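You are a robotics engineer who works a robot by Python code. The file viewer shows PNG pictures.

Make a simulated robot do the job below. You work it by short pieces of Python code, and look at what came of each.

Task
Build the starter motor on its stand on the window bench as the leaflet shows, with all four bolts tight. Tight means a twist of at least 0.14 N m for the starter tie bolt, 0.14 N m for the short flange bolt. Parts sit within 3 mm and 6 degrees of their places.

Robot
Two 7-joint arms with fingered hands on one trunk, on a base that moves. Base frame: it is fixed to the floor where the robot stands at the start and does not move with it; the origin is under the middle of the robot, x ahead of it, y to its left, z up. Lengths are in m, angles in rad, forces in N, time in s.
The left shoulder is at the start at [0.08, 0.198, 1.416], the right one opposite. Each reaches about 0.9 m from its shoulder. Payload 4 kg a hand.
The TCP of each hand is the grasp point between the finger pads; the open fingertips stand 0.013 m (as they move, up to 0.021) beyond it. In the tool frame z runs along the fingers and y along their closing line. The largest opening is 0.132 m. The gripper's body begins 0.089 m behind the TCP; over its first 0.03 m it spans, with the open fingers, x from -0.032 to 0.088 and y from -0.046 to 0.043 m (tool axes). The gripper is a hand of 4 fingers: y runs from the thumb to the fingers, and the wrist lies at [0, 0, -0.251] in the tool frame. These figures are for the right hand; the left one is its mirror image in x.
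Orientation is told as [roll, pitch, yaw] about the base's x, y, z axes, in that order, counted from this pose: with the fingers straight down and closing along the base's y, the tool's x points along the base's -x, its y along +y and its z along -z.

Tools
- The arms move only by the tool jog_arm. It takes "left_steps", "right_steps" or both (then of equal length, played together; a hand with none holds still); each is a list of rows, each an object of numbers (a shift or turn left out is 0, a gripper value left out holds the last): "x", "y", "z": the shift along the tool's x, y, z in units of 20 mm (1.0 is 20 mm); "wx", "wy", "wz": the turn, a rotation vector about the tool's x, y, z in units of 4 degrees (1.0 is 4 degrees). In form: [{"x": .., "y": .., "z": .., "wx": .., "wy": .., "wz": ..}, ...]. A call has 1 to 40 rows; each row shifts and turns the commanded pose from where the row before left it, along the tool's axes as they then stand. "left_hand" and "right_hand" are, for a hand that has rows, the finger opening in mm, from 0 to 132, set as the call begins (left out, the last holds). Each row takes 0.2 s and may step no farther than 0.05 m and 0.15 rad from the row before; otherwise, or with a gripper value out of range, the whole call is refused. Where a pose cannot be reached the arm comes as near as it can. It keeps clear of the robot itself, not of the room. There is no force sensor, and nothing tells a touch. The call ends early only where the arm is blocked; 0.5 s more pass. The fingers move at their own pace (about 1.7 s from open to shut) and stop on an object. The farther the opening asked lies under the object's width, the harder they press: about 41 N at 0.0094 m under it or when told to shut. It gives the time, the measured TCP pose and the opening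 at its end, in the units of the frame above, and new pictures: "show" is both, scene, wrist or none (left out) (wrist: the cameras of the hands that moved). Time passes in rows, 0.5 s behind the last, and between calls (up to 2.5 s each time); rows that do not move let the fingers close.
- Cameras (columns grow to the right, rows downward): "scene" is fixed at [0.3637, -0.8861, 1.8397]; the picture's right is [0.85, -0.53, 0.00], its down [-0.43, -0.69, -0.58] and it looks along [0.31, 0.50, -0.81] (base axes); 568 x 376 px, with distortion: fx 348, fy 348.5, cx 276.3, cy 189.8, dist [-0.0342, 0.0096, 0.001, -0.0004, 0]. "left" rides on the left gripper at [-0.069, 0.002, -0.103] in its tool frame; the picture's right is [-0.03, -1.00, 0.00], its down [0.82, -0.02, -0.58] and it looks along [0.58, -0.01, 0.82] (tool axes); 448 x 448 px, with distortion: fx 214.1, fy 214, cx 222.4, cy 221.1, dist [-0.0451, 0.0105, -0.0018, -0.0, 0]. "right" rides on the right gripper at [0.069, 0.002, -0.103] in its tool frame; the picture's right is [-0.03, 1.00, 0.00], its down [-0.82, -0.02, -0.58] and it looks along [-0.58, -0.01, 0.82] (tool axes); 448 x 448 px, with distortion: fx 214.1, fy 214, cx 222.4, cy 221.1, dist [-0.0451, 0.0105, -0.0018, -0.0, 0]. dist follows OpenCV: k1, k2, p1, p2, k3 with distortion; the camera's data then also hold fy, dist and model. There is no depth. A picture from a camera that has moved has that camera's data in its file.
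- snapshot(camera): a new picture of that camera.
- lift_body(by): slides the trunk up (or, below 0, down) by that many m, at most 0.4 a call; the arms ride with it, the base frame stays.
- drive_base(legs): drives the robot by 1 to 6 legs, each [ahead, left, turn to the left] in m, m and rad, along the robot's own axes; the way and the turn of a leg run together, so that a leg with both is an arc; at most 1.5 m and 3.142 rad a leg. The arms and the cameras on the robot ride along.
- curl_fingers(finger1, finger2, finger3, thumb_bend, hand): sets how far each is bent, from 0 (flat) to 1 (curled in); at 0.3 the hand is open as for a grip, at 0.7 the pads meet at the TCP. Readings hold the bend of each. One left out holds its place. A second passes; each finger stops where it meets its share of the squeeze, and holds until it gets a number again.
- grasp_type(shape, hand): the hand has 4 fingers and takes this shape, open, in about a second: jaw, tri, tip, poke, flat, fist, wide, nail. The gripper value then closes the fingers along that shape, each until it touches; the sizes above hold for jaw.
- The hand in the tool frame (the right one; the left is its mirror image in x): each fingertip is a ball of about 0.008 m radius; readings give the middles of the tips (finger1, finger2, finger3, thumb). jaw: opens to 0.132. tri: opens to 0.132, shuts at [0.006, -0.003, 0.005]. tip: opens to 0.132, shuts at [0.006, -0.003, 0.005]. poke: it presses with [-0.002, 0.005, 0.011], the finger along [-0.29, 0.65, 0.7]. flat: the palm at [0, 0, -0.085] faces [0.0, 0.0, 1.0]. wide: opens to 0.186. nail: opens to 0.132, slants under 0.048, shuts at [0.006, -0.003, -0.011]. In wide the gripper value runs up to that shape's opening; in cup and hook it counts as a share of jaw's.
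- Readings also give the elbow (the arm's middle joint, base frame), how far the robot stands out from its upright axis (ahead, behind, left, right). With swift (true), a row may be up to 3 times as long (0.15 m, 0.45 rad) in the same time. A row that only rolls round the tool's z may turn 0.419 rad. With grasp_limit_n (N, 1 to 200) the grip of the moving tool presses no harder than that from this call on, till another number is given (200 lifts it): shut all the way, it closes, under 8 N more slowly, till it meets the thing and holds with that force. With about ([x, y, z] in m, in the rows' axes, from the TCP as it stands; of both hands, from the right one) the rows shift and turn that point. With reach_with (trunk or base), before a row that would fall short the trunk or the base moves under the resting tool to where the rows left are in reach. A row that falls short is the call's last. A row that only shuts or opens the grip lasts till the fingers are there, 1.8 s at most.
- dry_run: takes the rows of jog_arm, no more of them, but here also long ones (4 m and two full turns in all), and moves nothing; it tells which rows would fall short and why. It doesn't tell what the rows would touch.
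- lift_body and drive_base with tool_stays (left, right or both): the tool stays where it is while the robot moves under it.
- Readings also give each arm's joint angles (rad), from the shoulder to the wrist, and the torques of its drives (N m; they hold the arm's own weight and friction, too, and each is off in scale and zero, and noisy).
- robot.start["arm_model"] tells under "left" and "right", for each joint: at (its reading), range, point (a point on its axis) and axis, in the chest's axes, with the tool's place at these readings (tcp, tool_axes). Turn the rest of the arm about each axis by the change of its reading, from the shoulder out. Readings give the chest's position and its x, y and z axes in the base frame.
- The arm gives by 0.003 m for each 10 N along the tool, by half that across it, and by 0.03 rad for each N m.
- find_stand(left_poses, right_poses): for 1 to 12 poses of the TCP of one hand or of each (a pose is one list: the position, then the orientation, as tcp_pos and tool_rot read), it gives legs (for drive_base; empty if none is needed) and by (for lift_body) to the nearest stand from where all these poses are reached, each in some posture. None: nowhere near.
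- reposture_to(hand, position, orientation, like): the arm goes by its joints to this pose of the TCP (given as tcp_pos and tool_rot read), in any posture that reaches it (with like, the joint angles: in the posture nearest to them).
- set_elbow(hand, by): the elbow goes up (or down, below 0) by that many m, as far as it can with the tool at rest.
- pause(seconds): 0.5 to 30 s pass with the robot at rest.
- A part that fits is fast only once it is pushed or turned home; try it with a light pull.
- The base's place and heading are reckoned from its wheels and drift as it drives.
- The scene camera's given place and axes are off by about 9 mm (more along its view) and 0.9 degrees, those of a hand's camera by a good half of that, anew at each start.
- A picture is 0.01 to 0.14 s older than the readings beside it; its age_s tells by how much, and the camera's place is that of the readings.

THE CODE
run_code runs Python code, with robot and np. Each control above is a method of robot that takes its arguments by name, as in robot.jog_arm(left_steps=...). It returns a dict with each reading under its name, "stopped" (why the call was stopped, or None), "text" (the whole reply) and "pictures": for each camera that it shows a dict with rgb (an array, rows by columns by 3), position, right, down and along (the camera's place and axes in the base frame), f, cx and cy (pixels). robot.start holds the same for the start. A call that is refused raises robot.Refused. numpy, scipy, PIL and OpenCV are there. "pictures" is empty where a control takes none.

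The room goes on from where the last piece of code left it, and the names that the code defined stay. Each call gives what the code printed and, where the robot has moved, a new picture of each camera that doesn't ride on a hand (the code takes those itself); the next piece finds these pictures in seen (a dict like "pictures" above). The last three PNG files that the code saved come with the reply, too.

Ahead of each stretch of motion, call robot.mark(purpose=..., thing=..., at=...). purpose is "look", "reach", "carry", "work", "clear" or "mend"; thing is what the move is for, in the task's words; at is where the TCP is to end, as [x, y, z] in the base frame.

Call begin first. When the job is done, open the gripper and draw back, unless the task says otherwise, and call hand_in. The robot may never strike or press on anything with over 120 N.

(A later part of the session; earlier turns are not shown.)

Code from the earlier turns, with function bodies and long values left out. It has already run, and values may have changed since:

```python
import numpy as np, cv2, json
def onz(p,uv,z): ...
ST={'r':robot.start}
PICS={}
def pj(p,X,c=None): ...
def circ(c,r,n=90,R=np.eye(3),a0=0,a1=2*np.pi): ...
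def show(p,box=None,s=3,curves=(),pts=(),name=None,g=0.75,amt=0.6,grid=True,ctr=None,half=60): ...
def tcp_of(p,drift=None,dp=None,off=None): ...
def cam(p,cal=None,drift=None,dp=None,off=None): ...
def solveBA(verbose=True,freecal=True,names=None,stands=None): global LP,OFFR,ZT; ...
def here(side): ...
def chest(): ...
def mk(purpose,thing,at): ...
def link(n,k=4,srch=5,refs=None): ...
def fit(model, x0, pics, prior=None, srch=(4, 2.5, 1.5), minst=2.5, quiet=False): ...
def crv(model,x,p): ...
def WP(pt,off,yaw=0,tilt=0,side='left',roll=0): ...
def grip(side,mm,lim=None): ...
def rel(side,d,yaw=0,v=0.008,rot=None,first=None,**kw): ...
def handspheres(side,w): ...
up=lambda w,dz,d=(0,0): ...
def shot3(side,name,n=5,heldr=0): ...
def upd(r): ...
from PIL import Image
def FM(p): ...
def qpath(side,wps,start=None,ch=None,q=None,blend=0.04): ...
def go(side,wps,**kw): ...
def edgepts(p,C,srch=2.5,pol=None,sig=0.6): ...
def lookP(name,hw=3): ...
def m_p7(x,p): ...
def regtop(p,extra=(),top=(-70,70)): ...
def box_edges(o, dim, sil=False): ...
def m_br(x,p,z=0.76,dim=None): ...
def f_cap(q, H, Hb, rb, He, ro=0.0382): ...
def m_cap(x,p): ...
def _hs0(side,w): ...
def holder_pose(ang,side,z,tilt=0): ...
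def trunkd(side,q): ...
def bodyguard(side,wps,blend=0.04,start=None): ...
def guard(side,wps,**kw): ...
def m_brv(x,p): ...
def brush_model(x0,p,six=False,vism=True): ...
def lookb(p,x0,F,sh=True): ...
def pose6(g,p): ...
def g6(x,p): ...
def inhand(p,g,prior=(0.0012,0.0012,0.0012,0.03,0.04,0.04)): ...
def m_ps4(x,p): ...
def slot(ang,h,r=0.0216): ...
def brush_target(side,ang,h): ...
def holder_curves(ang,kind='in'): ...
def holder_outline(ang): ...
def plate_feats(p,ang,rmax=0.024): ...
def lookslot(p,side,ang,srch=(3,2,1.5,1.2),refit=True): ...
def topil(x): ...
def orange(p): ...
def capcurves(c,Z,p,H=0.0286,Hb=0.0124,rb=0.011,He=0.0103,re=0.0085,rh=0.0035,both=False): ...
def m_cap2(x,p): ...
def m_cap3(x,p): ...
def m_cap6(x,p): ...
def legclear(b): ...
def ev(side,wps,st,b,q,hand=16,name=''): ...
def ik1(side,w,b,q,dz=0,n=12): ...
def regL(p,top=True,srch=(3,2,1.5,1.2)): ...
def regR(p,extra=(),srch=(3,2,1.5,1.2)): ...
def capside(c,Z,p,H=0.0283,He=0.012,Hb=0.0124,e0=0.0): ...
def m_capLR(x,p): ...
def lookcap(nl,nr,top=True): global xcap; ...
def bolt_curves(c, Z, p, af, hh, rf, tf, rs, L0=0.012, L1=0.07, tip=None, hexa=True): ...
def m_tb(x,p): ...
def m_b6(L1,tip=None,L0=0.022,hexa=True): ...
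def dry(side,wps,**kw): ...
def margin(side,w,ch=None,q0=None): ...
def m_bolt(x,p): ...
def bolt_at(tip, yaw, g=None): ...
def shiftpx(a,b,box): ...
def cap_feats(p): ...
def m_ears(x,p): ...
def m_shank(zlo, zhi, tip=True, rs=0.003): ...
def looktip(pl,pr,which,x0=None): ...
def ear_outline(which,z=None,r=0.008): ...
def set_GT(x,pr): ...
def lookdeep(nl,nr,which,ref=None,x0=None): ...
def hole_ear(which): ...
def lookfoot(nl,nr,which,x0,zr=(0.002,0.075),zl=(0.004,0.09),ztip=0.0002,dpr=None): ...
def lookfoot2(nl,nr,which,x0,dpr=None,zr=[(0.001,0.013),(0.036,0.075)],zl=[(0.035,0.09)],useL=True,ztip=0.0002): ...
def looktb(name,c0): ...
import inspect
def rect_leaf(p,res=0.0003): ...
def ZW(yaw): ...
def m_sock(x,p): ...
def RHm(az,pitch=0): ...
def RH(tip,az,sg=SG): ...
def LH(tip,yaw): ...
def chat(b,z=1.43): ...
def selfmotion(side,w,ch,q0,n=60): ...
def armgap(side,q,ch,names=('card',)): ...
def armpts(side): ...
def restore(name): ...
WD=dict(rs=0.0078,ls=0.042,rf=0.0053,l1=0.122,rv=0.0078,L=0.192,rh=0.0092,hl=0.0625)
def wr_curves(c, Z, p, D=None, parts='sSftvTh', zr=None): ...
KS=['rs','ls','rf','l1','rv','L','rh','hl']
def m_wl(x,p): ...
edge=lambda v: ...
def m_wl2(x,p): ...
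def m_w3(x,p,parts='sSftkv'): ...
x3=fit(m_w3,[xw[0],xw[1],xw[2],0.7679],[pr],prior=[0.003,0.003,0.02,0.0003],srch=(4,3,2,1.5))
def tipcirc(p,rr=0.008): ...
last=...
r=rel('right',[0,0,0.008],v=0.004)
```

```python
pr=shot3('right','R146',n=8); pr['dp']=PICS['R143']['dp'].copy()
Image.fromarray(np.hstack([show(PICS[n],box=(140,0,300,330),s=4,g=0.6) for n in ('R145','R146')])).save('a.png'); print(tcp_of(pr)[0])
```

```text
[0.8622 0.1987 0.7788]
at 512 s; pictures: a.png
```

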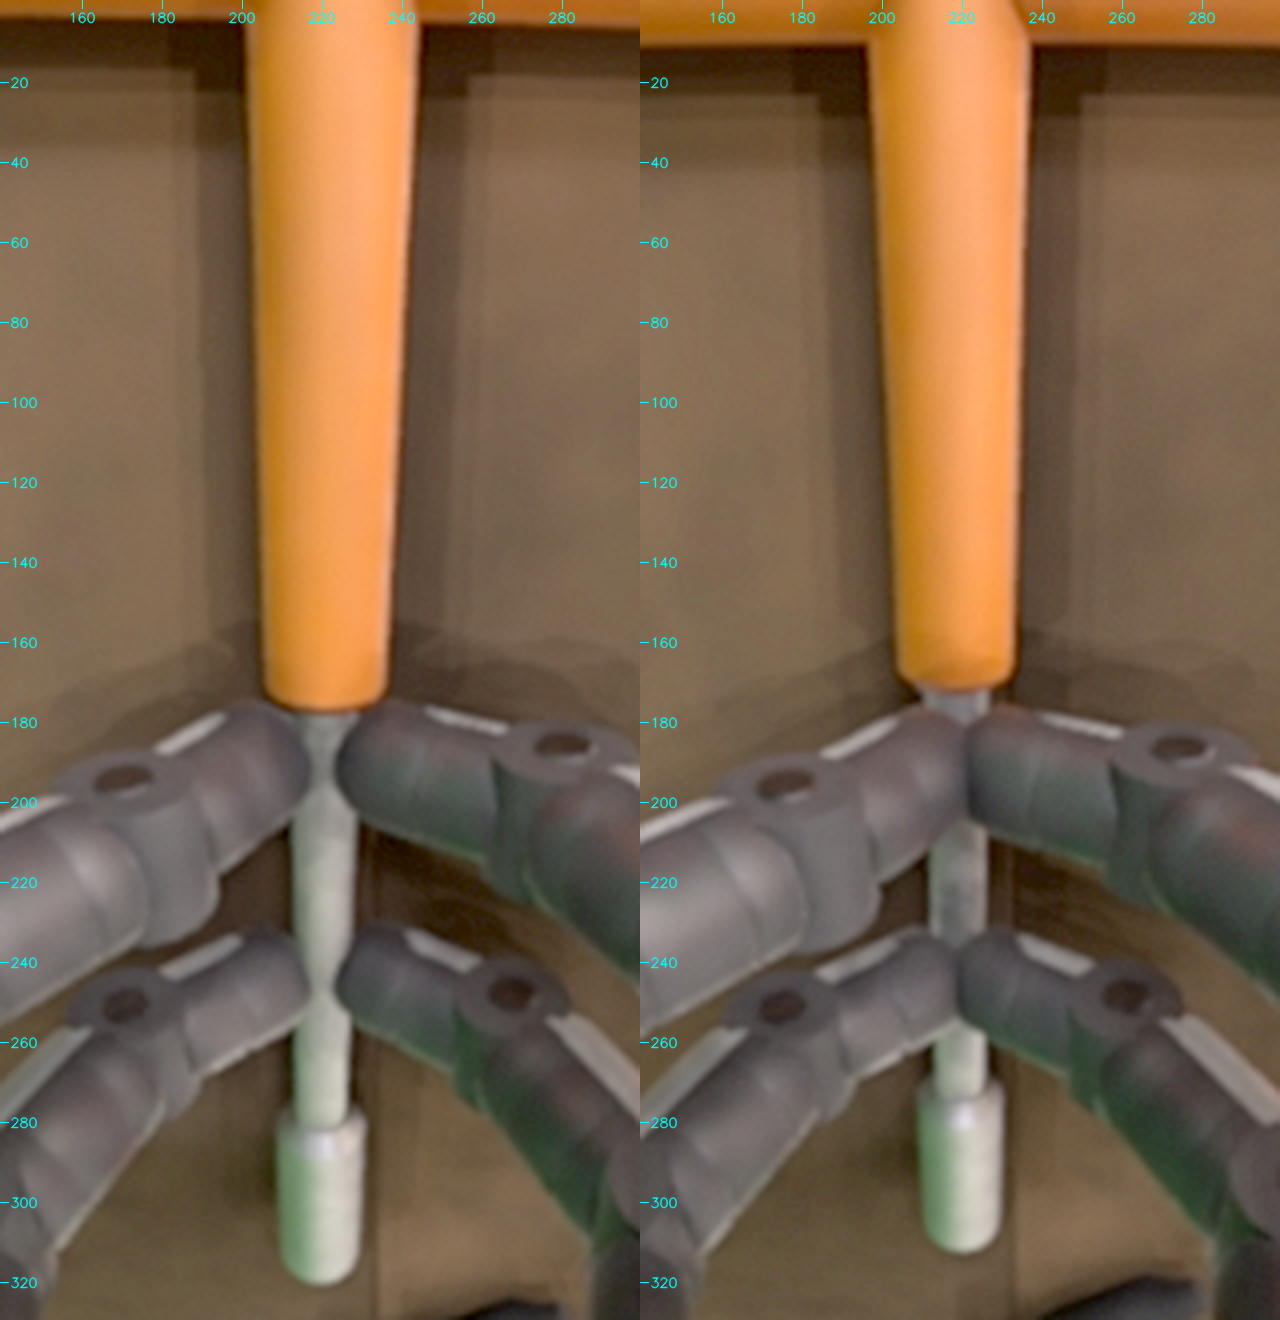

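```python
ims=[show(PICS[n],box=(130,150,310,330),s=3,g=0.6,curves=[]) for n in ('R29','R32','L46','L67','L70','L110')]
Image.fromarray(np.vstack([np.hstack(ims[:3]),np.hstack(ims[3:])])).save('a.png')
print([(n,PICS[n]['shape']) for n in ('R29','R32','L46','L67','L70','L110')])
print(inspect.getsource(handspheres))
# side view of a nail-shaped hand by the other camera
for n,p in PICS.items():
    if 'tips' not in p: continue
    o=[m for m,q_ in PICS.items() if q_.get('t')==p['t'] and q_['side']!=p['side'] and q_.get('shape')=='nail']
    if o:
        X=tcp_of(PICS[o[0]])[0]; uv=pj(p,X)[0]; d=np.linalg.norm(X-cam(p)[0])
        if d<0.3 and 20<uv[0]<428 and 20<uv[1]<428: print(n,o[0],uv.round(),round(d,2),FM(p)[int(uv[1]),int(uv[0])],PICS[o[0]]['grip'])
```

```text
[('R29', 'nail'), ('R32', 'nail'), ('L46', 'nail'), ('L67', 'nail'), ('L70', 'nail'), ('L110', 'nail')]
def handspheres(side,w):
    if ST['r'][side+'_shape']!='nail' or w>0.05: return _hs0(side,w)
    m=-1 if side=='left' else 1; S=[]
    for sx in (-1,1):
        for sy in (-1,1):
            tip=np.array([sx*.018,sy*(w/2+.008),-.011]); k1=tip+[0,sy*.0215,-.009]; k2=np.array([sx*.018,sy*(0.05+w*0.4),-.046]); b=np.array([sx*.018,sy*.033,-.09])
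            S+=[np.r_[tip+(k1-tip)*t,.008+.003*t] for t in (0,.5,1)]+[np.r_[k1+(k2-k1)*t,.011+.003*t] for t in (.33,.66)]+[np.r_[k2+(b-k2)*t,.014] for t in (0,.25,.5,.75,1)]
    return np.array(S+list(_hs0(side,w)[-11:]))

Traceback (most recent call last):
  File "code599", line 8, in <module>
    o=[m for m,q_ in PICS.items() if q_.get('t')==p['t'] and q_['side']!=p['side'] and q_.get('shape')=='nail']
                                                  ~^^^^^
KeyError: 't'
at 512 s; pictures: a.png
```

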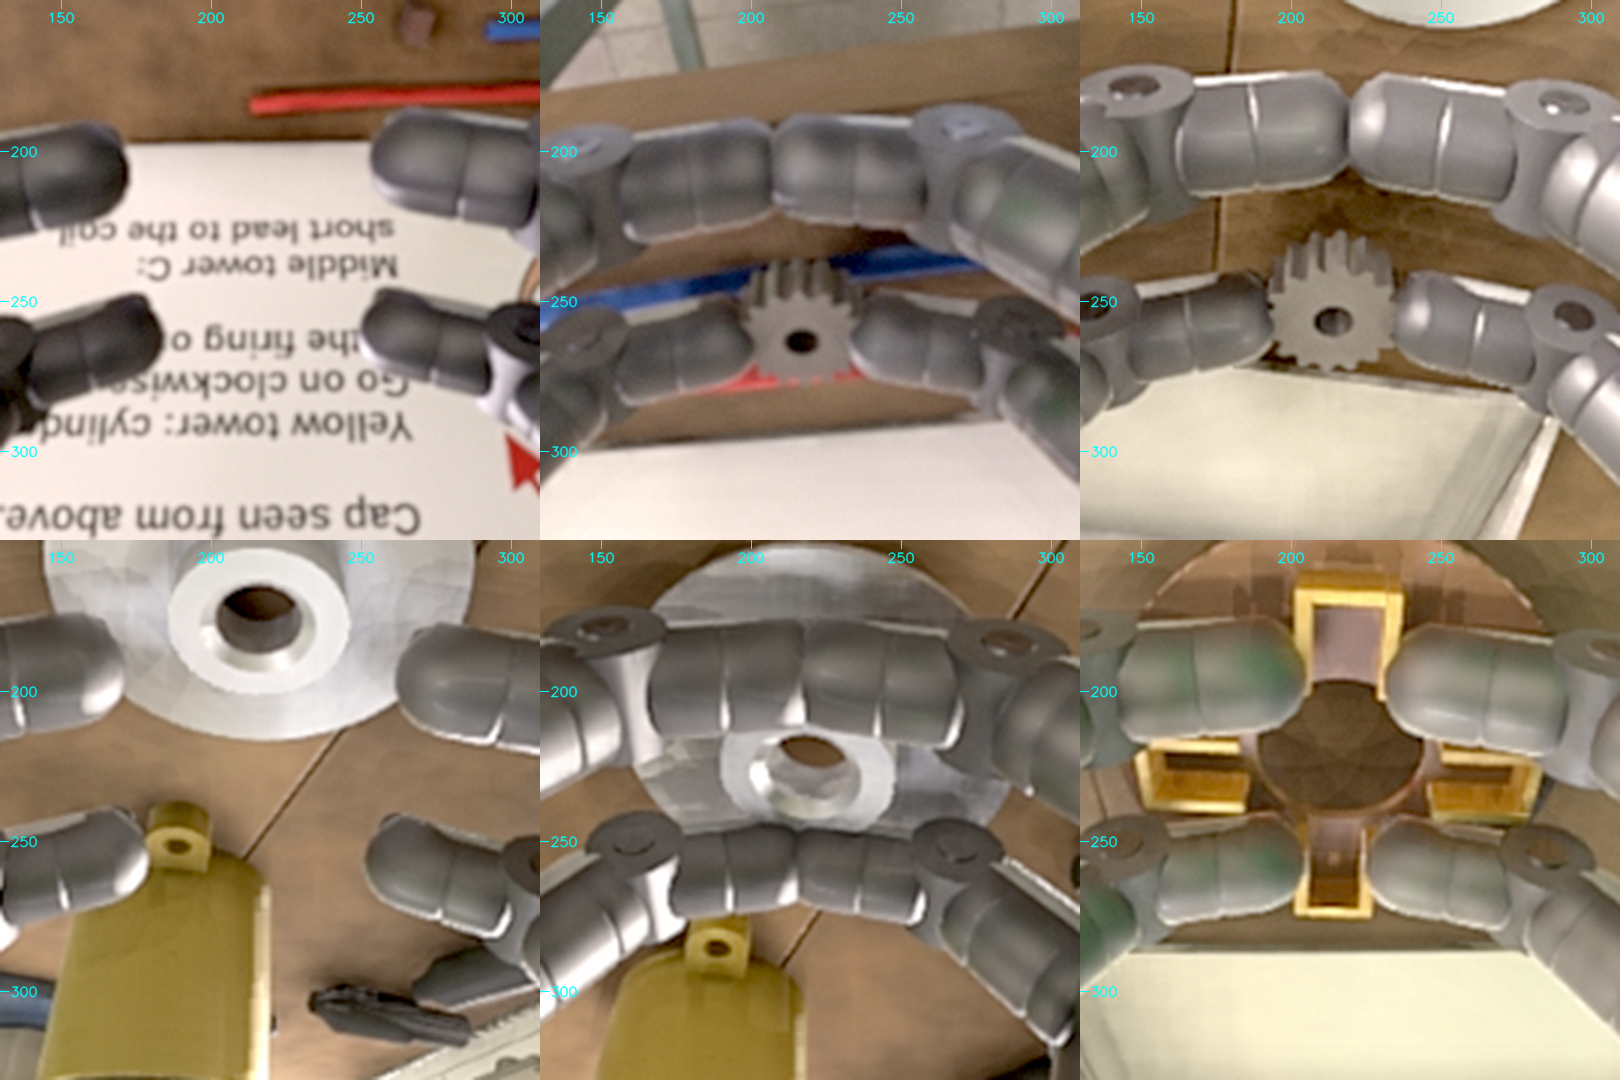

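```python
x4=fit(lambda x,p:m_w3(x,p,'sSv'),x3,[pr],prior=[0.003,0.003,0.03,0.0003],srch=(6,4,3,2,1.5))
SG=0.113; g=np.array([x4[0],x4[1],0])+SG*ZW(x4[2])[:,2]
q=np.array(ST['r']['right_joint angles']); C,CR=chest(); print(C)
for roll in (0,3,-3):
    wn=WP([g[0],g[1],0.7685],[0,0,-0.011],90+np.degrees(x4[2]),0,'right',roll); print('roll',roll,wn[0],(wn[0]-0.251*wn[1][:,2]).round(3))
    for dz in (0,-0.01):
        ch=(C+[0,0,dz],CR); Q=qpath('right',[wn],ch=ch); S=selfmotion('right',wn,ch,Q[-1]); print('   dz',dz,'gap',round(armgap('right',Q[-1],ch),4),Q[-1].round(2),'best',round(max([armgap('right',k,ch) for k in S]),4) if S else None)
show(pr,box=(110,0,330,330),s=3,curves=crv(m_w3,x4,pr),name='a.png');
```

```text
fit [862.9 290.7  -5.6 767.9] +- [0.19 0.67 2.21 0.29] rms px 0.33 n 31
[0.2718 0.3812 1.4202]
roll 0 [0.8623 0.1777 0.7575] [0.862 0.178 1.008]
   dz 0 gap 0.0032 [ 0.13  0.68  0.11  0.23  2.81  1.2  -0.36] best 0.015
   dz -0.01 gap -0.0024 [ 0.13  0.58  0.26  0.24  2.79  1.27 -0.38] best 0.0066
roll 3 [0.8617 0.1777 0.7575] [0.875 0.178 1.008]
   dz 0 gap 0.0023 [ 0.12  0.78 -0.17  0.49  2.76  1.36 -0.4 ] best None
   dz -0.01 gap 0.0111 [ 0.12  0.82 -0.05  0.24  2.79  1.25 -0.37] best 0.0191
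roll -3 [0.8629 0.1777 0.7575] [0.85  0.178 1.008]
   dz 0 gap -0.0101 [ 0.13  0.51  0.3   0.28  2.81  1.21 -0.36] best -0.0015
   dz -0.01 gap -0.0144 [ 0.13  0.44  0.39  0.29  2.79  1.26 -0.38] best -0.0062
a.png R146 box (110, 0, 330, 330) s 3
at 512 s; pictures: a.png
```

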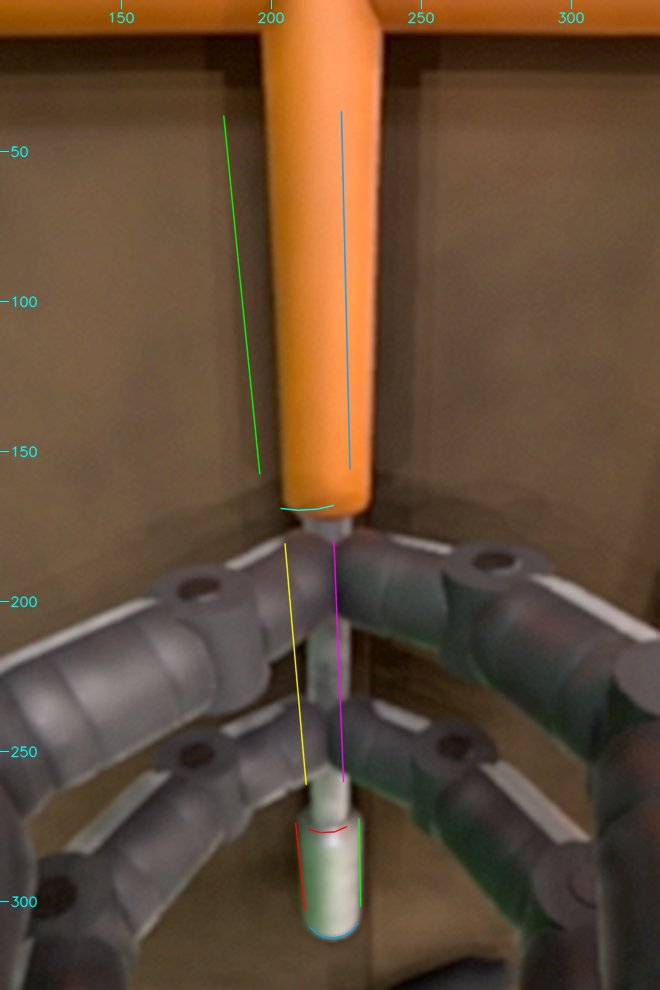

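```python
mk('mend','socket wrench',[0.861,0.179,0.758])
w1=WP([0.861,0.1795,0.812],[0,0,-0.011],90,0,'right',1.5)
r=go('right',[w1],v=0.015)
r=upd(robot.grasp_type(shape='nail',hand='right')); print(r['right_fingertips'],r['right_grip_width'],r['right_joint angles'],chest()[0])
```

```text
right 4 rows; at [0.8606 0.1787 0.8028] err mm [-0.2 -0.8  1.8] deg [0.2  0.01 0.  ] grip 0.0 q [0.117, 0.396, 0.538, 0.29, 2.717, 1.48, -0.452] t 514.3
[[0.018, 0.0707, 0.0068], [-0.0172, 0.0679, 0.0085], [-0.0179, -0.0669, 0.0086], [0.0183, -0.0703, 0.0067]] 0.1245 [0.119, 0.396, 0.538, 0.29, 2.717, 1.478, -0.452] [0.2719 0.3805 1.4211]
at 515 s; pictures: scene
```

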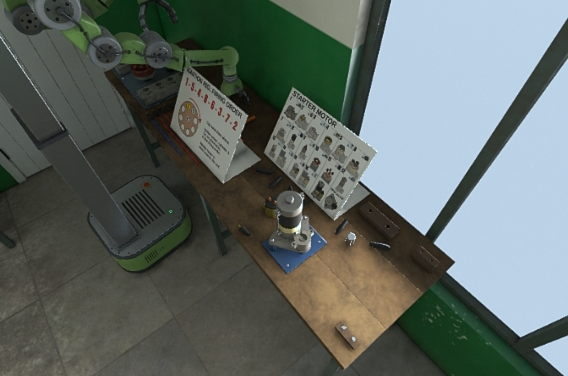

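```python
pr=shot3('right','R147',n=8); print(link('R147',3,4,{'R141','R142','R143','L137','L138'})); solveBA(1,False,['R147'],[])
def init_lying(p,uv_tip,uv_sl):
    a=onz(p,uv_tip,0.7678); b=onz(p,uv_sl,0.768); return a,b
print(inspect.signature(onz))
best=None
for du in (-0.003,-0.001,0.001):
  for dy in (-0.03,-0.01,0.01):
    x_=fit(lambda x,p:m_w3(x,p,'sSftkvh'),[0.8625+du,0.2925,dy,0.7679],[pr],prior=[0.003,0.003,0.03,0.0003],srch=(5,3,2,1.5),quiet=True)
    sc=sum((edgepts(pr,k[0],1)[2]*k[1]).sum() for k in m_w3(x_,pr,'sSftkvh'))
    if best is None or sc>best[0]: best=(sc,x_)
x4=best[1]; print(x4)
show(pr,box=(70,0,350,330),s=3,curves=crv(lambda x,p:m_w3(x,p,'sSftkvh'),x4,pr),name='a.png');
```

```text
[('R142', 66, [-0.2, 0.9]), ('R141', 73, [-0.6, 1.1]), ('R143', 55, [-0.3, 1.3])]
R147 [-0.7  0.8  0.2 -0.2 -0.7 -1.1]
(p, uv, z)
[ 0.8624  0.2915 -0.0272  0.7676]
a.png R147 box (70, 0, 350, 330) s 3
at 515 s; pictures: a.png
```

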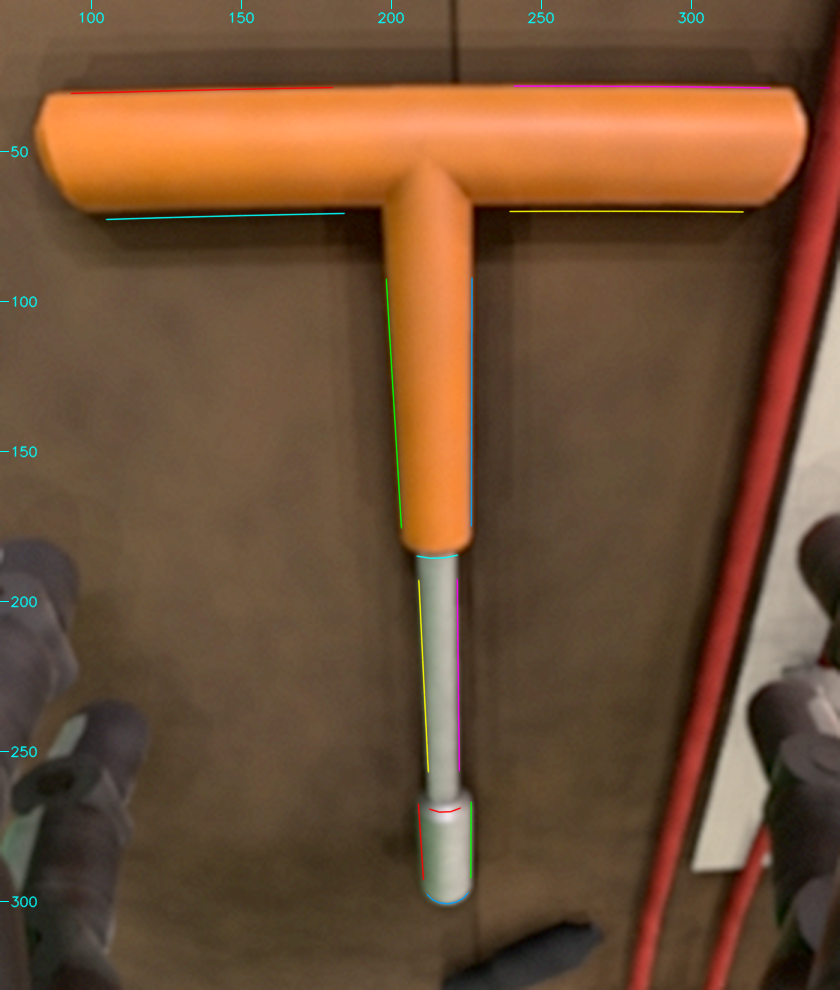

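```python
xw=fit(m_wl2,[x4[0],x4[1],x4[2]]+[WD[k] for k in KS],[pr],prior=[0.01,0.01,0.05]+[0.001,0.002,0.001,0.002,0.001,0.002,0.001,0.002],srch=(3,2,1.5))
WD.update(l1=round(xw[6],4),L=round(xw[8],4),rh=0.0077,rv=0.0076); print(WD)
SG=0.114; g=np.array([xw[0],xw[1],0])+SG*ZW(xw[2])[:,2]
wn=WP([g[0],g[1],0.7685],[0,0,-0.011],90+np.degrees(xw[2]),0,'right',1.5); w1=up(wn,0.008)
Q=qpath('right',[w1]); print('gap',armgap('right',Q[-1],chest()),Q[-1].round(2),dry('right',[wn],v=0.012))
r=go('right',[w1],hand=32,v=0.01,pre=4); print(r['right_joint torques'],r['right_fingertips'],chest()[0])
```

```text
fit [862.5 290.8 -27.6   7.9  45.3   4.1 122.5   7.4 190.8   7.7  62.2] +- [0.11 0.62 0.83 0.14 0.68 0.11 0.65 0.09 0.62 0.04 0.21] rms px 0.16 n 114
{'rs': 0.0078, 'ls': 0.0435, 'rf': 0.0044, 'l1': np.float64(0.1225), 'rv': 0.0076, 'L': np.float64(0.1908), 'rh': 0.0077, 'hl': 0.0615}
gap 0.008375623645989254 [ 0.13  0.65  0.16  0.24  2.79  1.27 -0.36] every row is in reach
right 6 rows; at [0.8594 0.1762 0.7653] err mm [ 0.3 -0.7 -0.2] deg [-0.07  0.1   0.19] grip 0.0302 q [0.12, 0.555, 0.286, 0.269, 2.763, 1.34, -0.379] t 519.4
[-0.42, 16.31, 10.67, 5.25, -0.07, 0.12, 0.04] [[0.0186, 0.0239, -0.0113], [-0.0182, 0.0242, -0.0111], [-0.0178, -0.0234, -0.0112], [0.018, -0.0237, -0.0103]] [0.2725 0.3803 1.4157]
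at 519 s; pictures: scene
```

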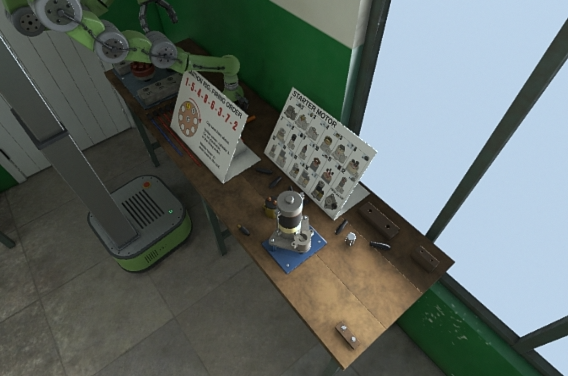

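```python
pl=shot3('left','L188',n=8); pr=shot3('right','R148',n=8); pl['dp']=PICS['L185']['dp'].copy()
print(link('R148',3,4,{'R141','R142','R147','R143'})); solveBA(1,False,['R148'],[])
q=np.array(ST['r']['right_joint angles']); print('gap now',armgap('right',q,chest()),chest()[0])
x3=fit(lambda x,p:m_w3(x,p,'sSftkvh'),[xw[0],xw[1],xw[2],0.7678],[pr],prior=[0.003,0.003,0.02,0.0003],srch=(4,3,2,1.5))
P,R=tcp_of(pr); T=np.array(pr['tips']); print('TCP',P,'tips',(T@R.T+P).round(4)); print('shaft in tool',R.T@(np.array([x3[0],x3[1],x3[3]])+SG*ZW(x3[2])[:,2]-P),R.T@ZW(x3[2])[:,2])
pp=armpts('right'); a_,b_=pp[4],pp[5]; d_=(b_-a_)/np.linalg.norm(b_-a_); n_=np.cross(d_,np.cross([0,0,-1],d_)); n_/=np.linalg.norm(n_)
cs=[np.linspace(a_-0.05*d_,b_,10)+k*n_ for k in (0,0.04)]
Image.fromarray(np.hstack([show(pl,box=(170,210,260,300),s=10,curves=cs,pts=[edge(0.18),edge(0.21),edge(0.299)]),show(pr,box=(130,130,310,310),s=5,curves=crv(m_w3,x3,pr))])).save('a.png')
Q=qpath('right',[wn]); print('gap at grip',armgap('right',Q[-1],chest()),Q[-1].round(2))
```

```text
[('R147', 21, [-0.1, 2.1]), ('R142', 12, [-0.0, 2.2]), ('R143', 15, [-0.1, 2.5])]
R148 [-0.4  0.4  0.7  0.  -0.8  0.7]
gap now 0.005323798754188258 [0.2725 0.3803 1.4157]
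fit [862.7 290.8 -26.2 767.5] +- [0.11 0.05 0.84 0.18] rms px 0.36 n 107
TCP [0.859  0.1766 0.7661] tips [[0.835  0.1586 0.778 ]
 [0.8356 0.1954 0.7778]
 [0.8831 0.1939 0.7766]
 [0.8826 0.1581 0.7757]]
shaft in tool [-0.0002 -0.0006 -0.0014] [1.     0.0026 0.0013]
gap at grip 0.00300356635372645 [ 0.13  0.67  0.13  0.25  2.79  1.26 -0.35]
at 519 s; pictures: a.png
```

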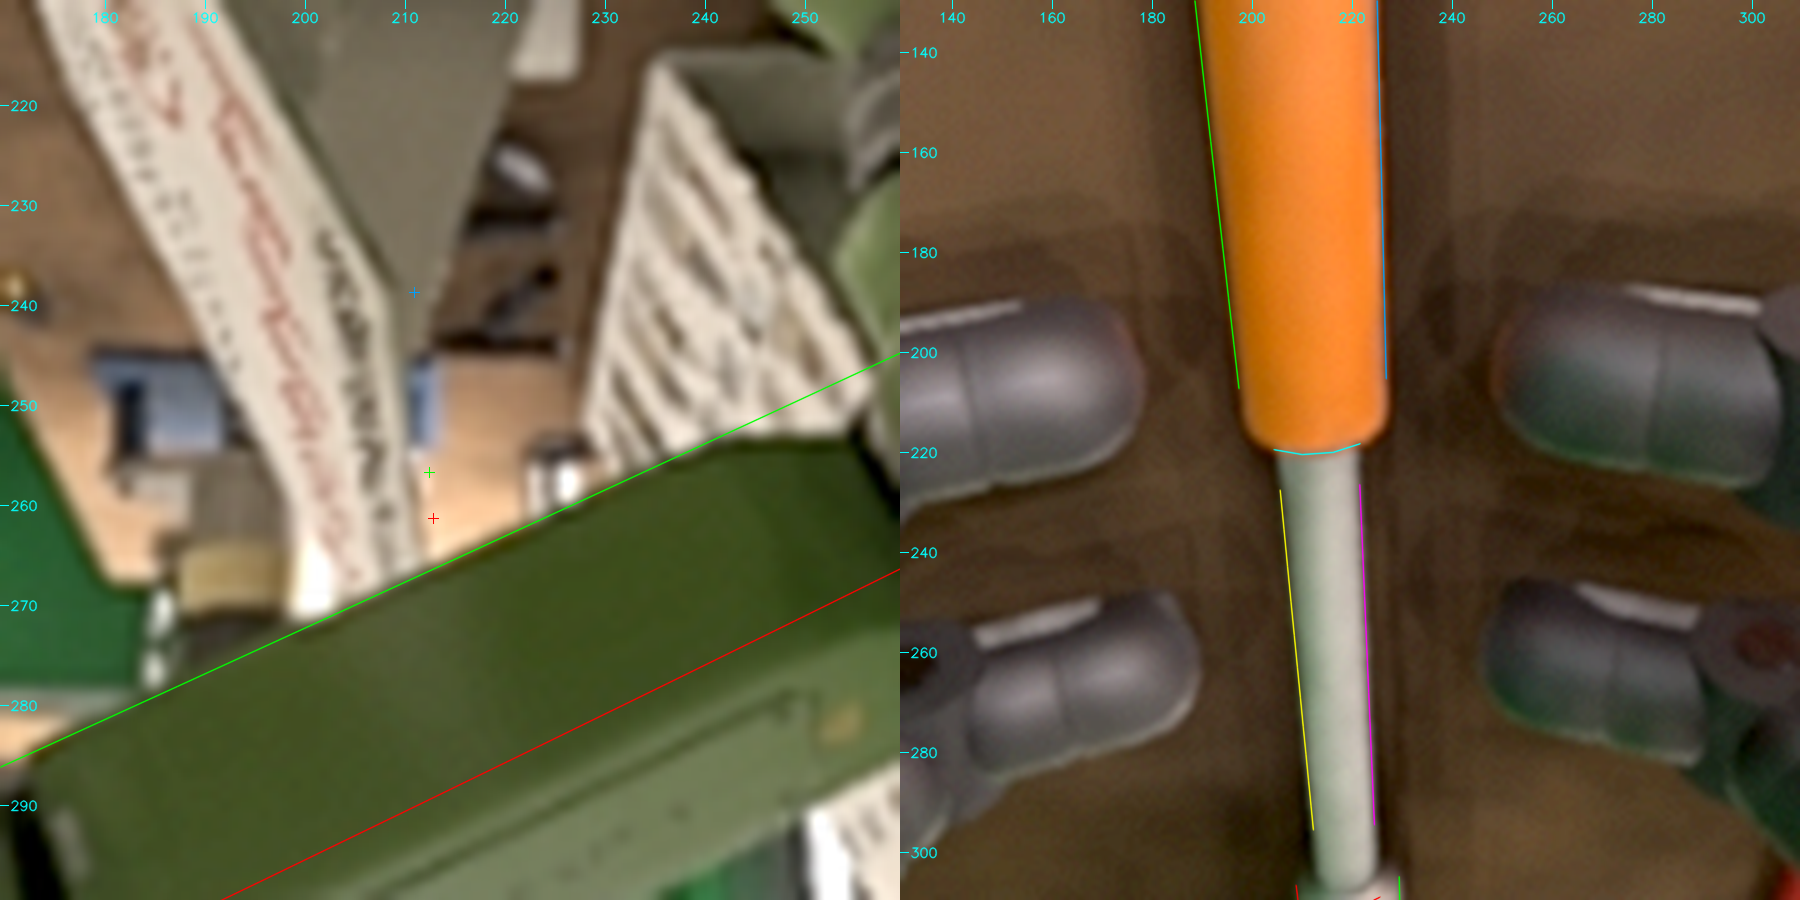

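```python
r=upd(robot.set_elbow(hand='right',by=0.018)); print(r['right_joint angles'],here('right')[0],chest()[0],'gap',armgap('right',np.array(r['right_joint angles']),chest()))
w2=(wn[0]+[0.0003,0,0.0003]-pr['dp'][:3]*[1,1,1],wn[1]); print(dry('right',[w2],v=0.003))
r=go('right',[w2],v=0.003); print(r['right_joint torques'],chest()[0],'gap',armgap('right',np.array(r['right_joint angles']),chest()))
```

```text
[0.12, 0.628, 0.25, 0.168, 2.791, 1.262, -0.353] [0.8605 0.1772 0.7663] [0.2738 0.3808 1.4192] gap 0.013622133367847546
every row is in reach
right 6 rows; at [0.8598 0.1757 0.7579] err mm [ 0.1 -0.8  0.8] deg [-0.13  0.18  0.17] grip 0.0303 q [0.122, 0.637, 0.171, 0.255, 2.782, 1.285, -0.361] t 521.7
[-1.17, 15.31, 8.94, 4.03, 0.26, 0.13, 0.08] [0.2726 0.3808 1.4146] gap 0.002326668254097844
at 522 s; pictures: scene
```

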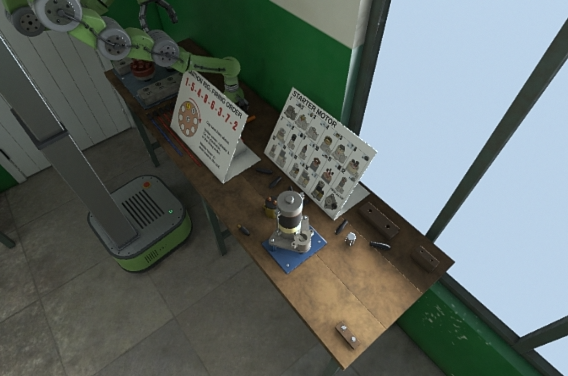

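```python
pl=shot3('left','L189',n=8); pr=shot3('right','R149',n=8); pl['dp']=PICS['L185']['dp'].copy()
print(link('R149',3,4,{'R148','R142','R147','R143'})); solveBA(1,False,['R149'],[])
x3=fit(lambda x,p:m_w3(x,p,'sSftkvh'),x3,[pr],prior=[0.003,0.003,0.02,0.0003],srch=(4,3,2,1.5))
P,R=tcp_of(pr); T=np.array(pr['tips']); print('TCP',P,'tips',(T@R.T+P).round(4)); print('shaft in tool',R.T@(np.array([x3[0],x3[1],x3[3]])+SG*ZW(x3[2])[:,2]-P),R.T@ZW(x3[2])[:,2])
pp=armpts('right'); a_,b_=pp[4],pp[5]; d_=(b_-a_)/np.linalg.norm(b_-a_); n_=np.cross(d_,np.cross([0,0,-1],d_)); n_/=np.linalg.norm(n_)
cs=[np.linspace(a_-0.05*d_,b_,10)+k*n_ for k in (0,0.04)]
Image.fromarray(np.hstack([show(pl,box=(170,210,260,300),s=10,curves=cs,pts=[edge(0.18),edge(0.21),edge(0.299)]),show(pr,box=(130,130,310,310),s=5,curves=crv(m_w3,x3,pr))])).save('a.png')
```

```text
[('R148', 16, [-1.0, -0.5]), ('R147', 16, [-1.0, -0.5]), ('R142', 9, [-0.8, -0.6])]
R149 [-0.8 -0.  -0.3  0.4 -0.2  1.1]
fit [862.8 290.2 -26.3 767.3] +- [0.1  0.04 0.73 0.2 ] rms px 0.36 n 108
TCP [0.859  0.1757 0.7576] tips [[0.835  0.1577 0.7696]
 [0.8356 0.1945 0.7693]
 [0.8831 0.193  0.768 ]
 [0.8832 0.1575 0.7683]]
shaft in tool [-0.0005 -0.0005 -0.0098] [1.     0.0028 0.0021]
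at 522 s; pictures: a.png
```

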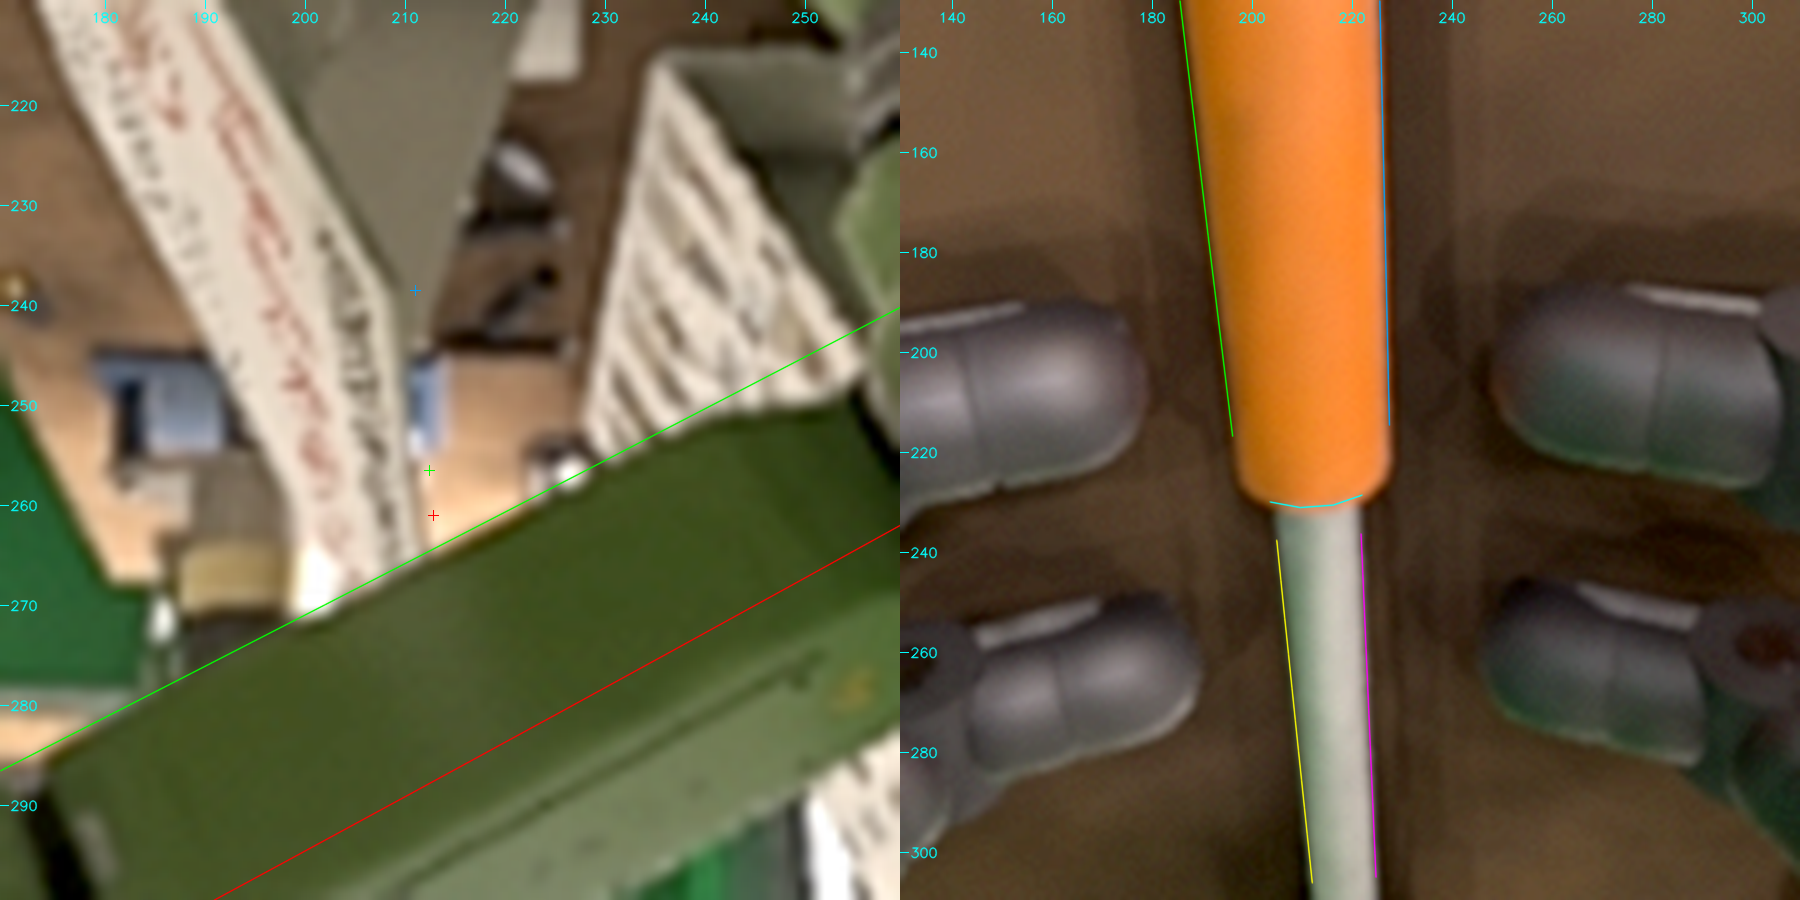

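```python
r=grip('right',0,20); print(r['right_joint torques'])
```

```text
right tips [[0.0175, 0.0166, -0.0105], [-0.0179, 0.0159, -0.0107], [-0.0176, -0.0161, -0.011], [0.0175, -0.0169, -0.0115]] bend [0.7, 0.71, 0.71, 0.55] grip 0.02 t 522.4
[-0.48, 15.66, 8.84, 4.05, -0.01, 0.18, 0.06]
at 522 s; pictures: scene
```

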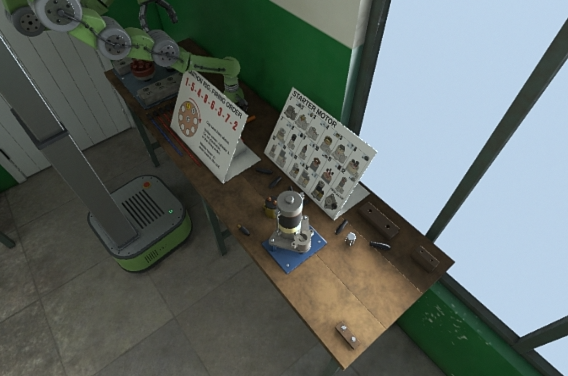

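```python
pr=shot3('right','R150',n=8); pr['dp']=PICS['R149']['dp'].copy()
Image.fromarray(np.hstack([show(PICS[n],box=(130,0,310,360),s=4,g=0.6) for n in ('R149','R150')])).save('a.png'); print(tcp_of(pr)[0],pr['tips'])
```

```text
[0.8586 0.1763 0.7571] [[ 0.0175  0.0166 -0.0105]
 [-0.0179  0.0159 -0.0107]
 [-0.0176 -0.0161 -0.011 ]
 [ 0.0175 -0.0169 -0.0115]]
at 522 s; pictures: a.png
```

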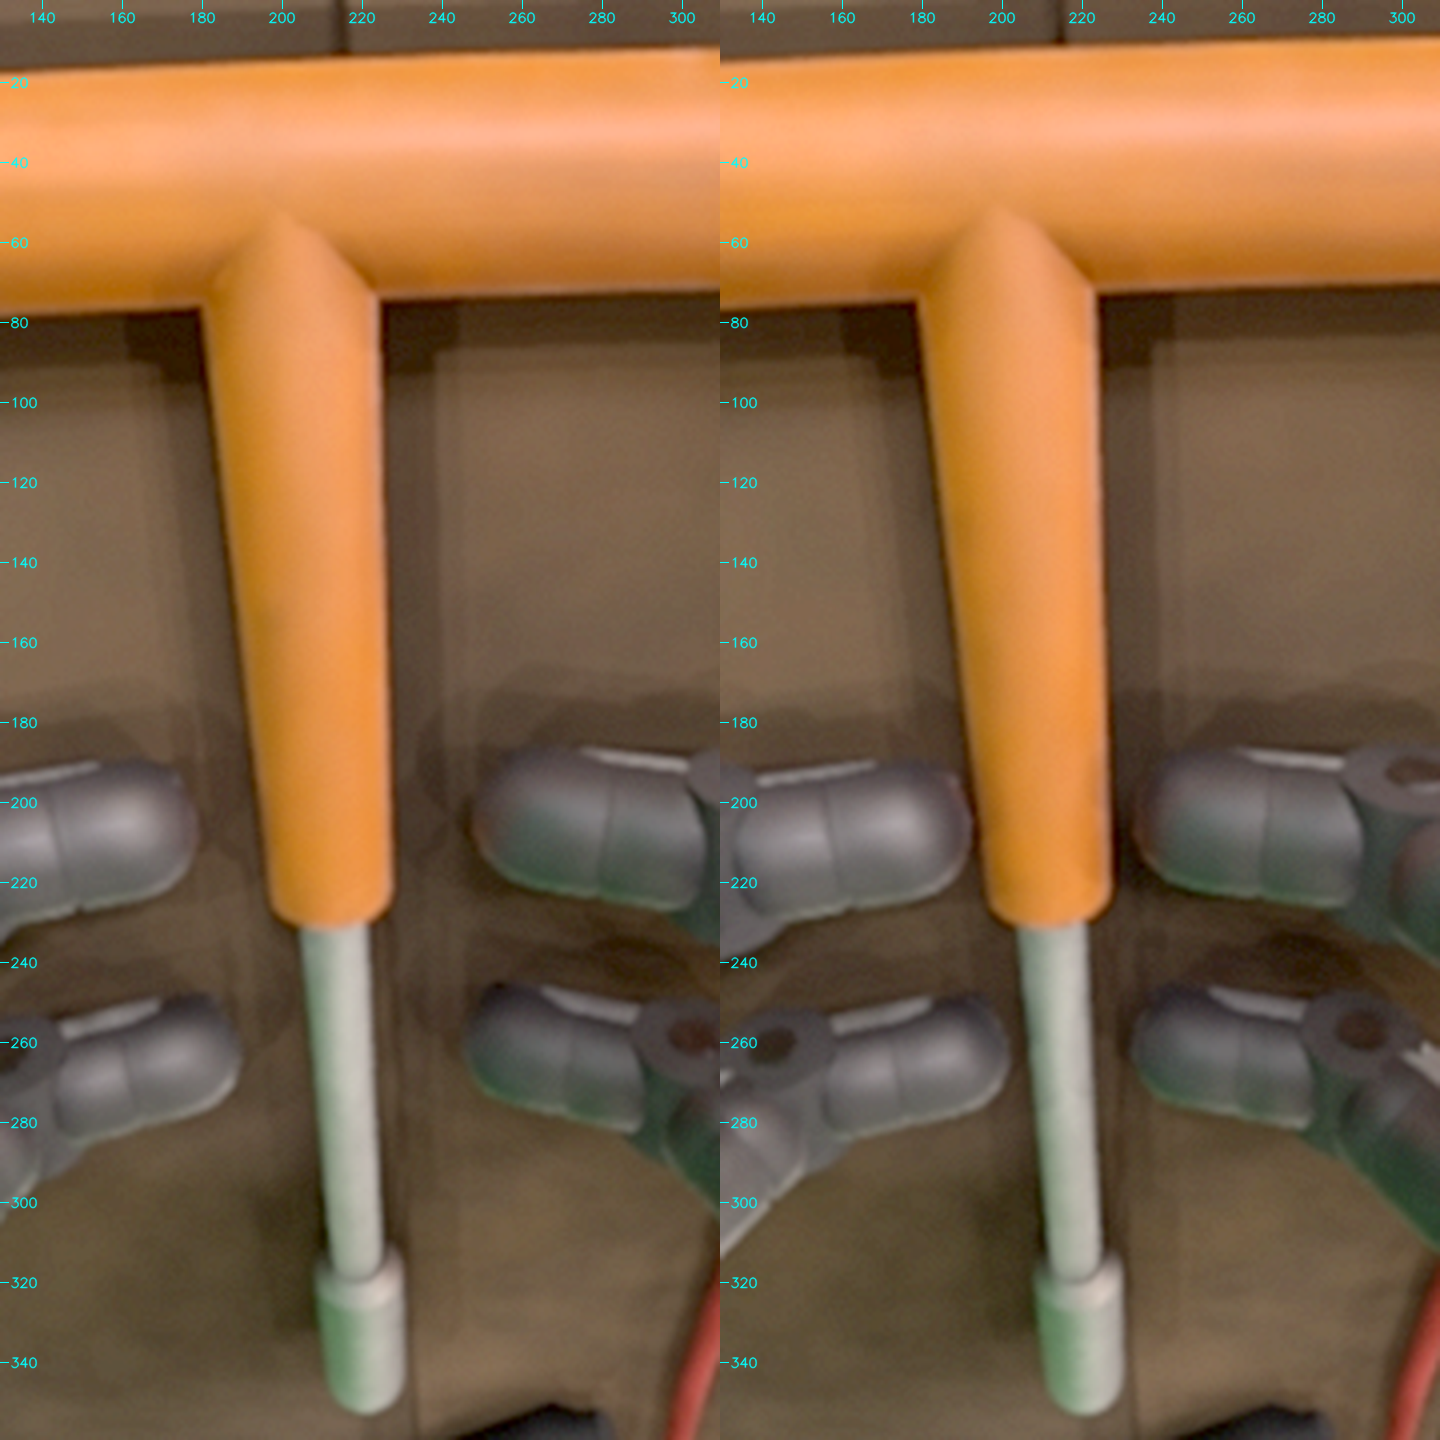

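```python
r=upd(robot.pause(seconds=1.2)); print(r['right_fingertips'],r['right_grip_width'],r['right_joint torques'],r['t'])
```

```text
[[0.0178, 0.0107, -0.012], [-0.0188, 0.0074, -0.0114], [-0.0171, -0.0102, -0.0117], [0.0181, -0.0141, -0.012]] 0.0077 [-0.41, 16.82, 10.35, 5.25, -0.1, -0.07, 0.06] 523.6
at 524 s; pictures: scene
```

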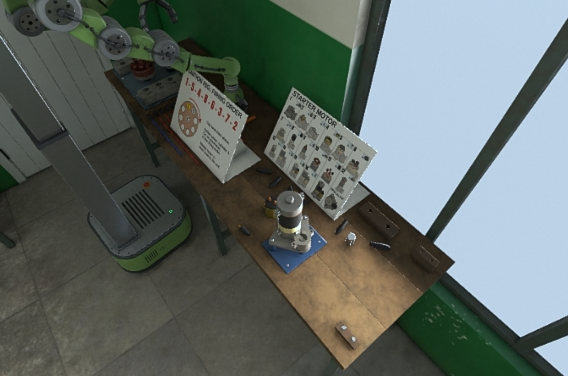

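```python
pr=shot3('right','R151',n=8); pr['dp']=PICS['R149']['dp'].copy()
Image.fromarray(np.hstack([show(PICS[n],box=(130,0,310,360),s=4,g=0.6) for n in ('R150','R151')])).save('a.png'); print(tcp_of(pr)[0],pr['tips'])
```

```text
[0.8574 0.1764 0.7558] [[ 0.0178  0.0107 -0.012 ]
 [-0.0188  0.0074 -0.0114]
 [-0.0171 -0.0102 -0.0117]
 [ 0.0181 -0.0141 -0.012 ]]
at 524 s; pictures: a.png
```

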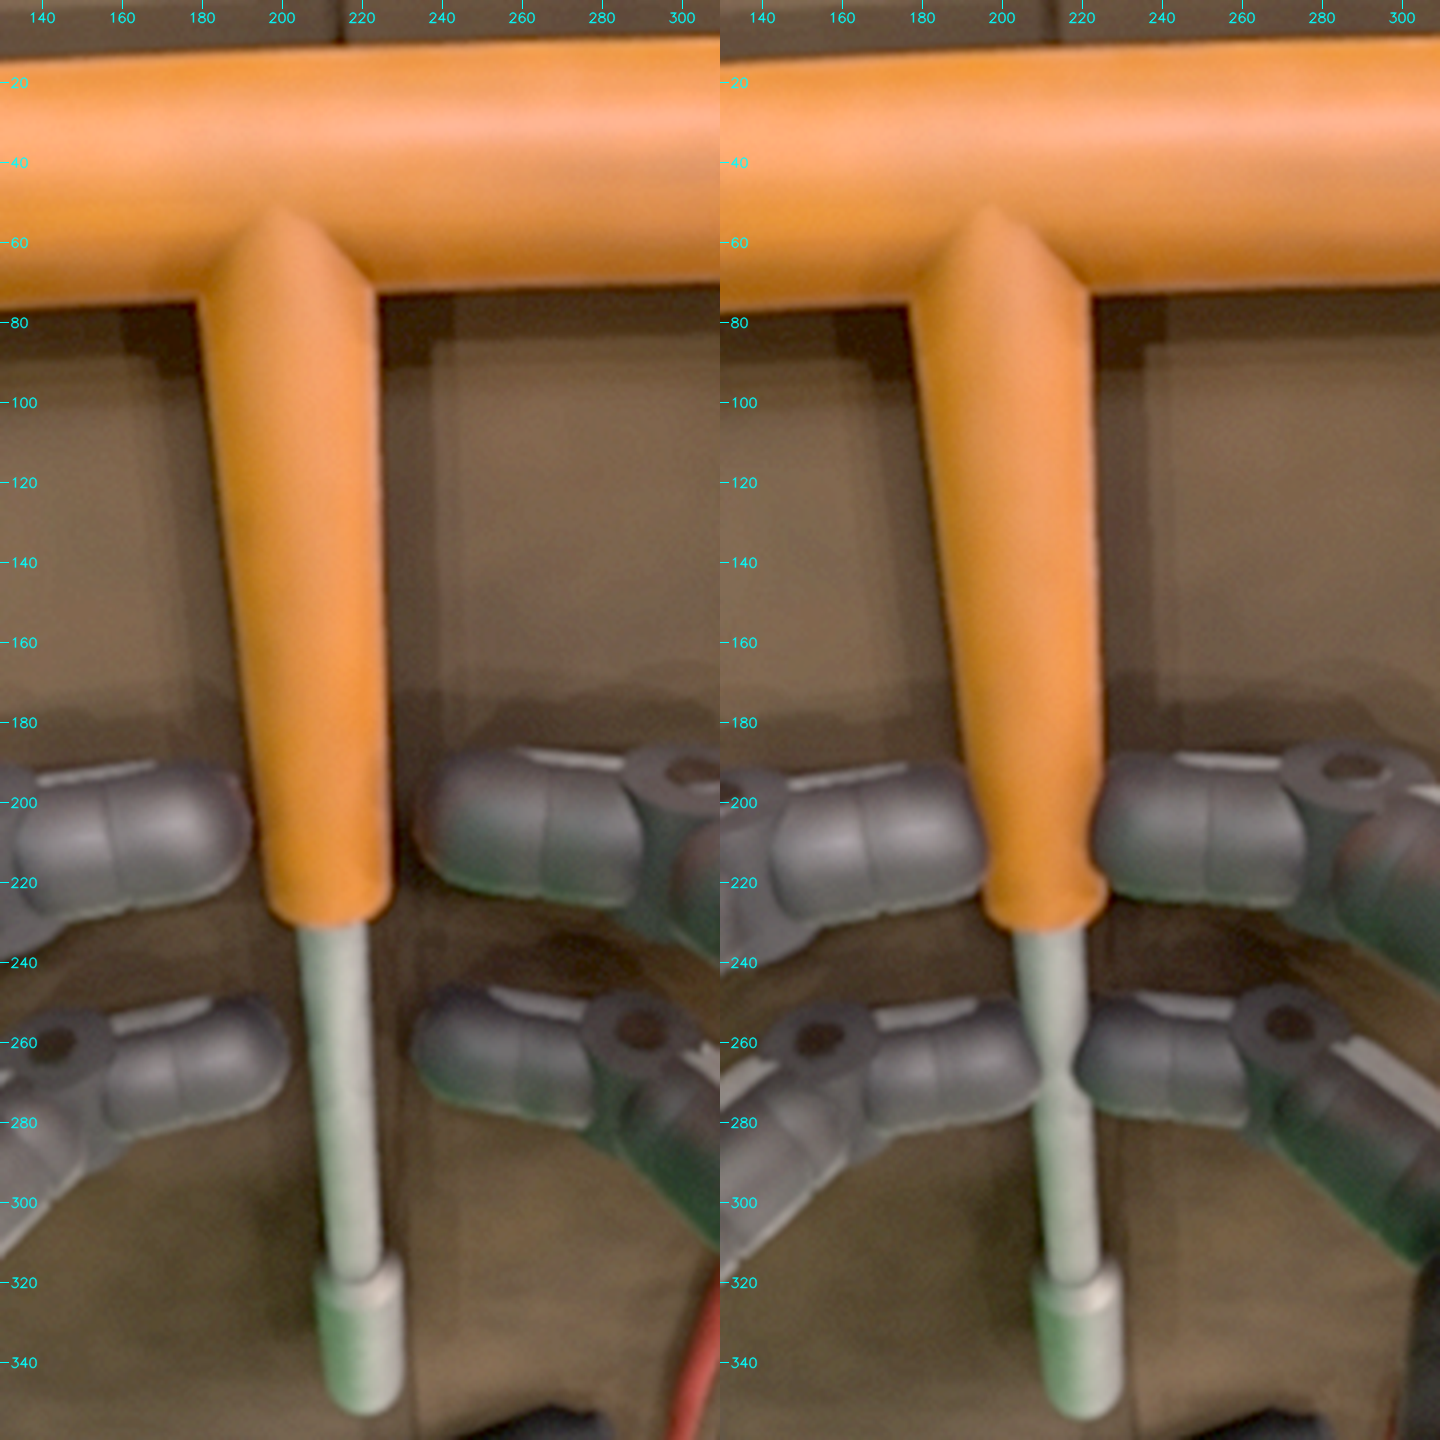

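```python
mk('carry','socket wrench',[0.594,-0.479,1.11])
r=rel('right',[0.001,0,0.012],v=0.006); print(r['right_joint torques'],r['right_fingertips'])
```

```text
right 5 rows; at [0.8592 0.1768 0.7689] err mm [0.8 0.5 1.1] deg [ 0.21 -0.12  0.02] grip 0.0071 q [0.122, 0.541, 0.25, 0.365, 2.744, 1.401, -0.403] t 524.8
[-0.75, 17.94, 10.85, 5.34, -0.11, 0.06, 0.04] [[0.0178, 0.0107, -0.012], [-0.0188, 0.0074, -0.0114], [-0.0171, -0.0102, -0.0117], [0.0181, -0.0141, -0.012]]
at 525 s; pictures: scene
```

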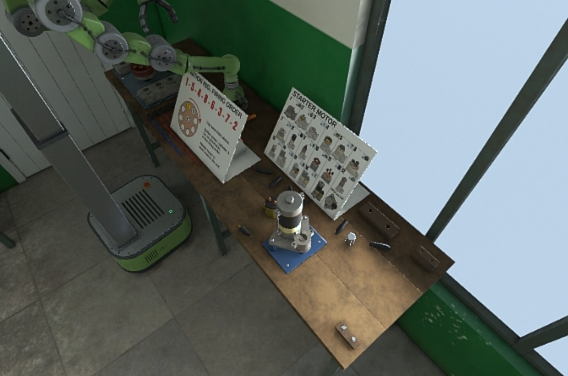

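```python
pr=shot3('right','R152',n=8); pr['dp']=PICS['R149']['dp'].copy()
Image.fromarray(np.hstack([show(PICS[n],box=(130,0,310,360),s=4,g=0.6) for n in ('R151','R152')])).save('a.png'); print(tcp_of(pr)[0],pr['tips'])
```

```text
[0.8585 0.1769 0.7686] [[ 0.0178  0.0107 -0.012 ]
 [-0.0188  0.0074 -0.0114]
 [-0.0171 -0.0102 -0.0117]
 [ 0.0181 -0.0141 -0.012 ]]
at 525 s; pictures: a.png
```

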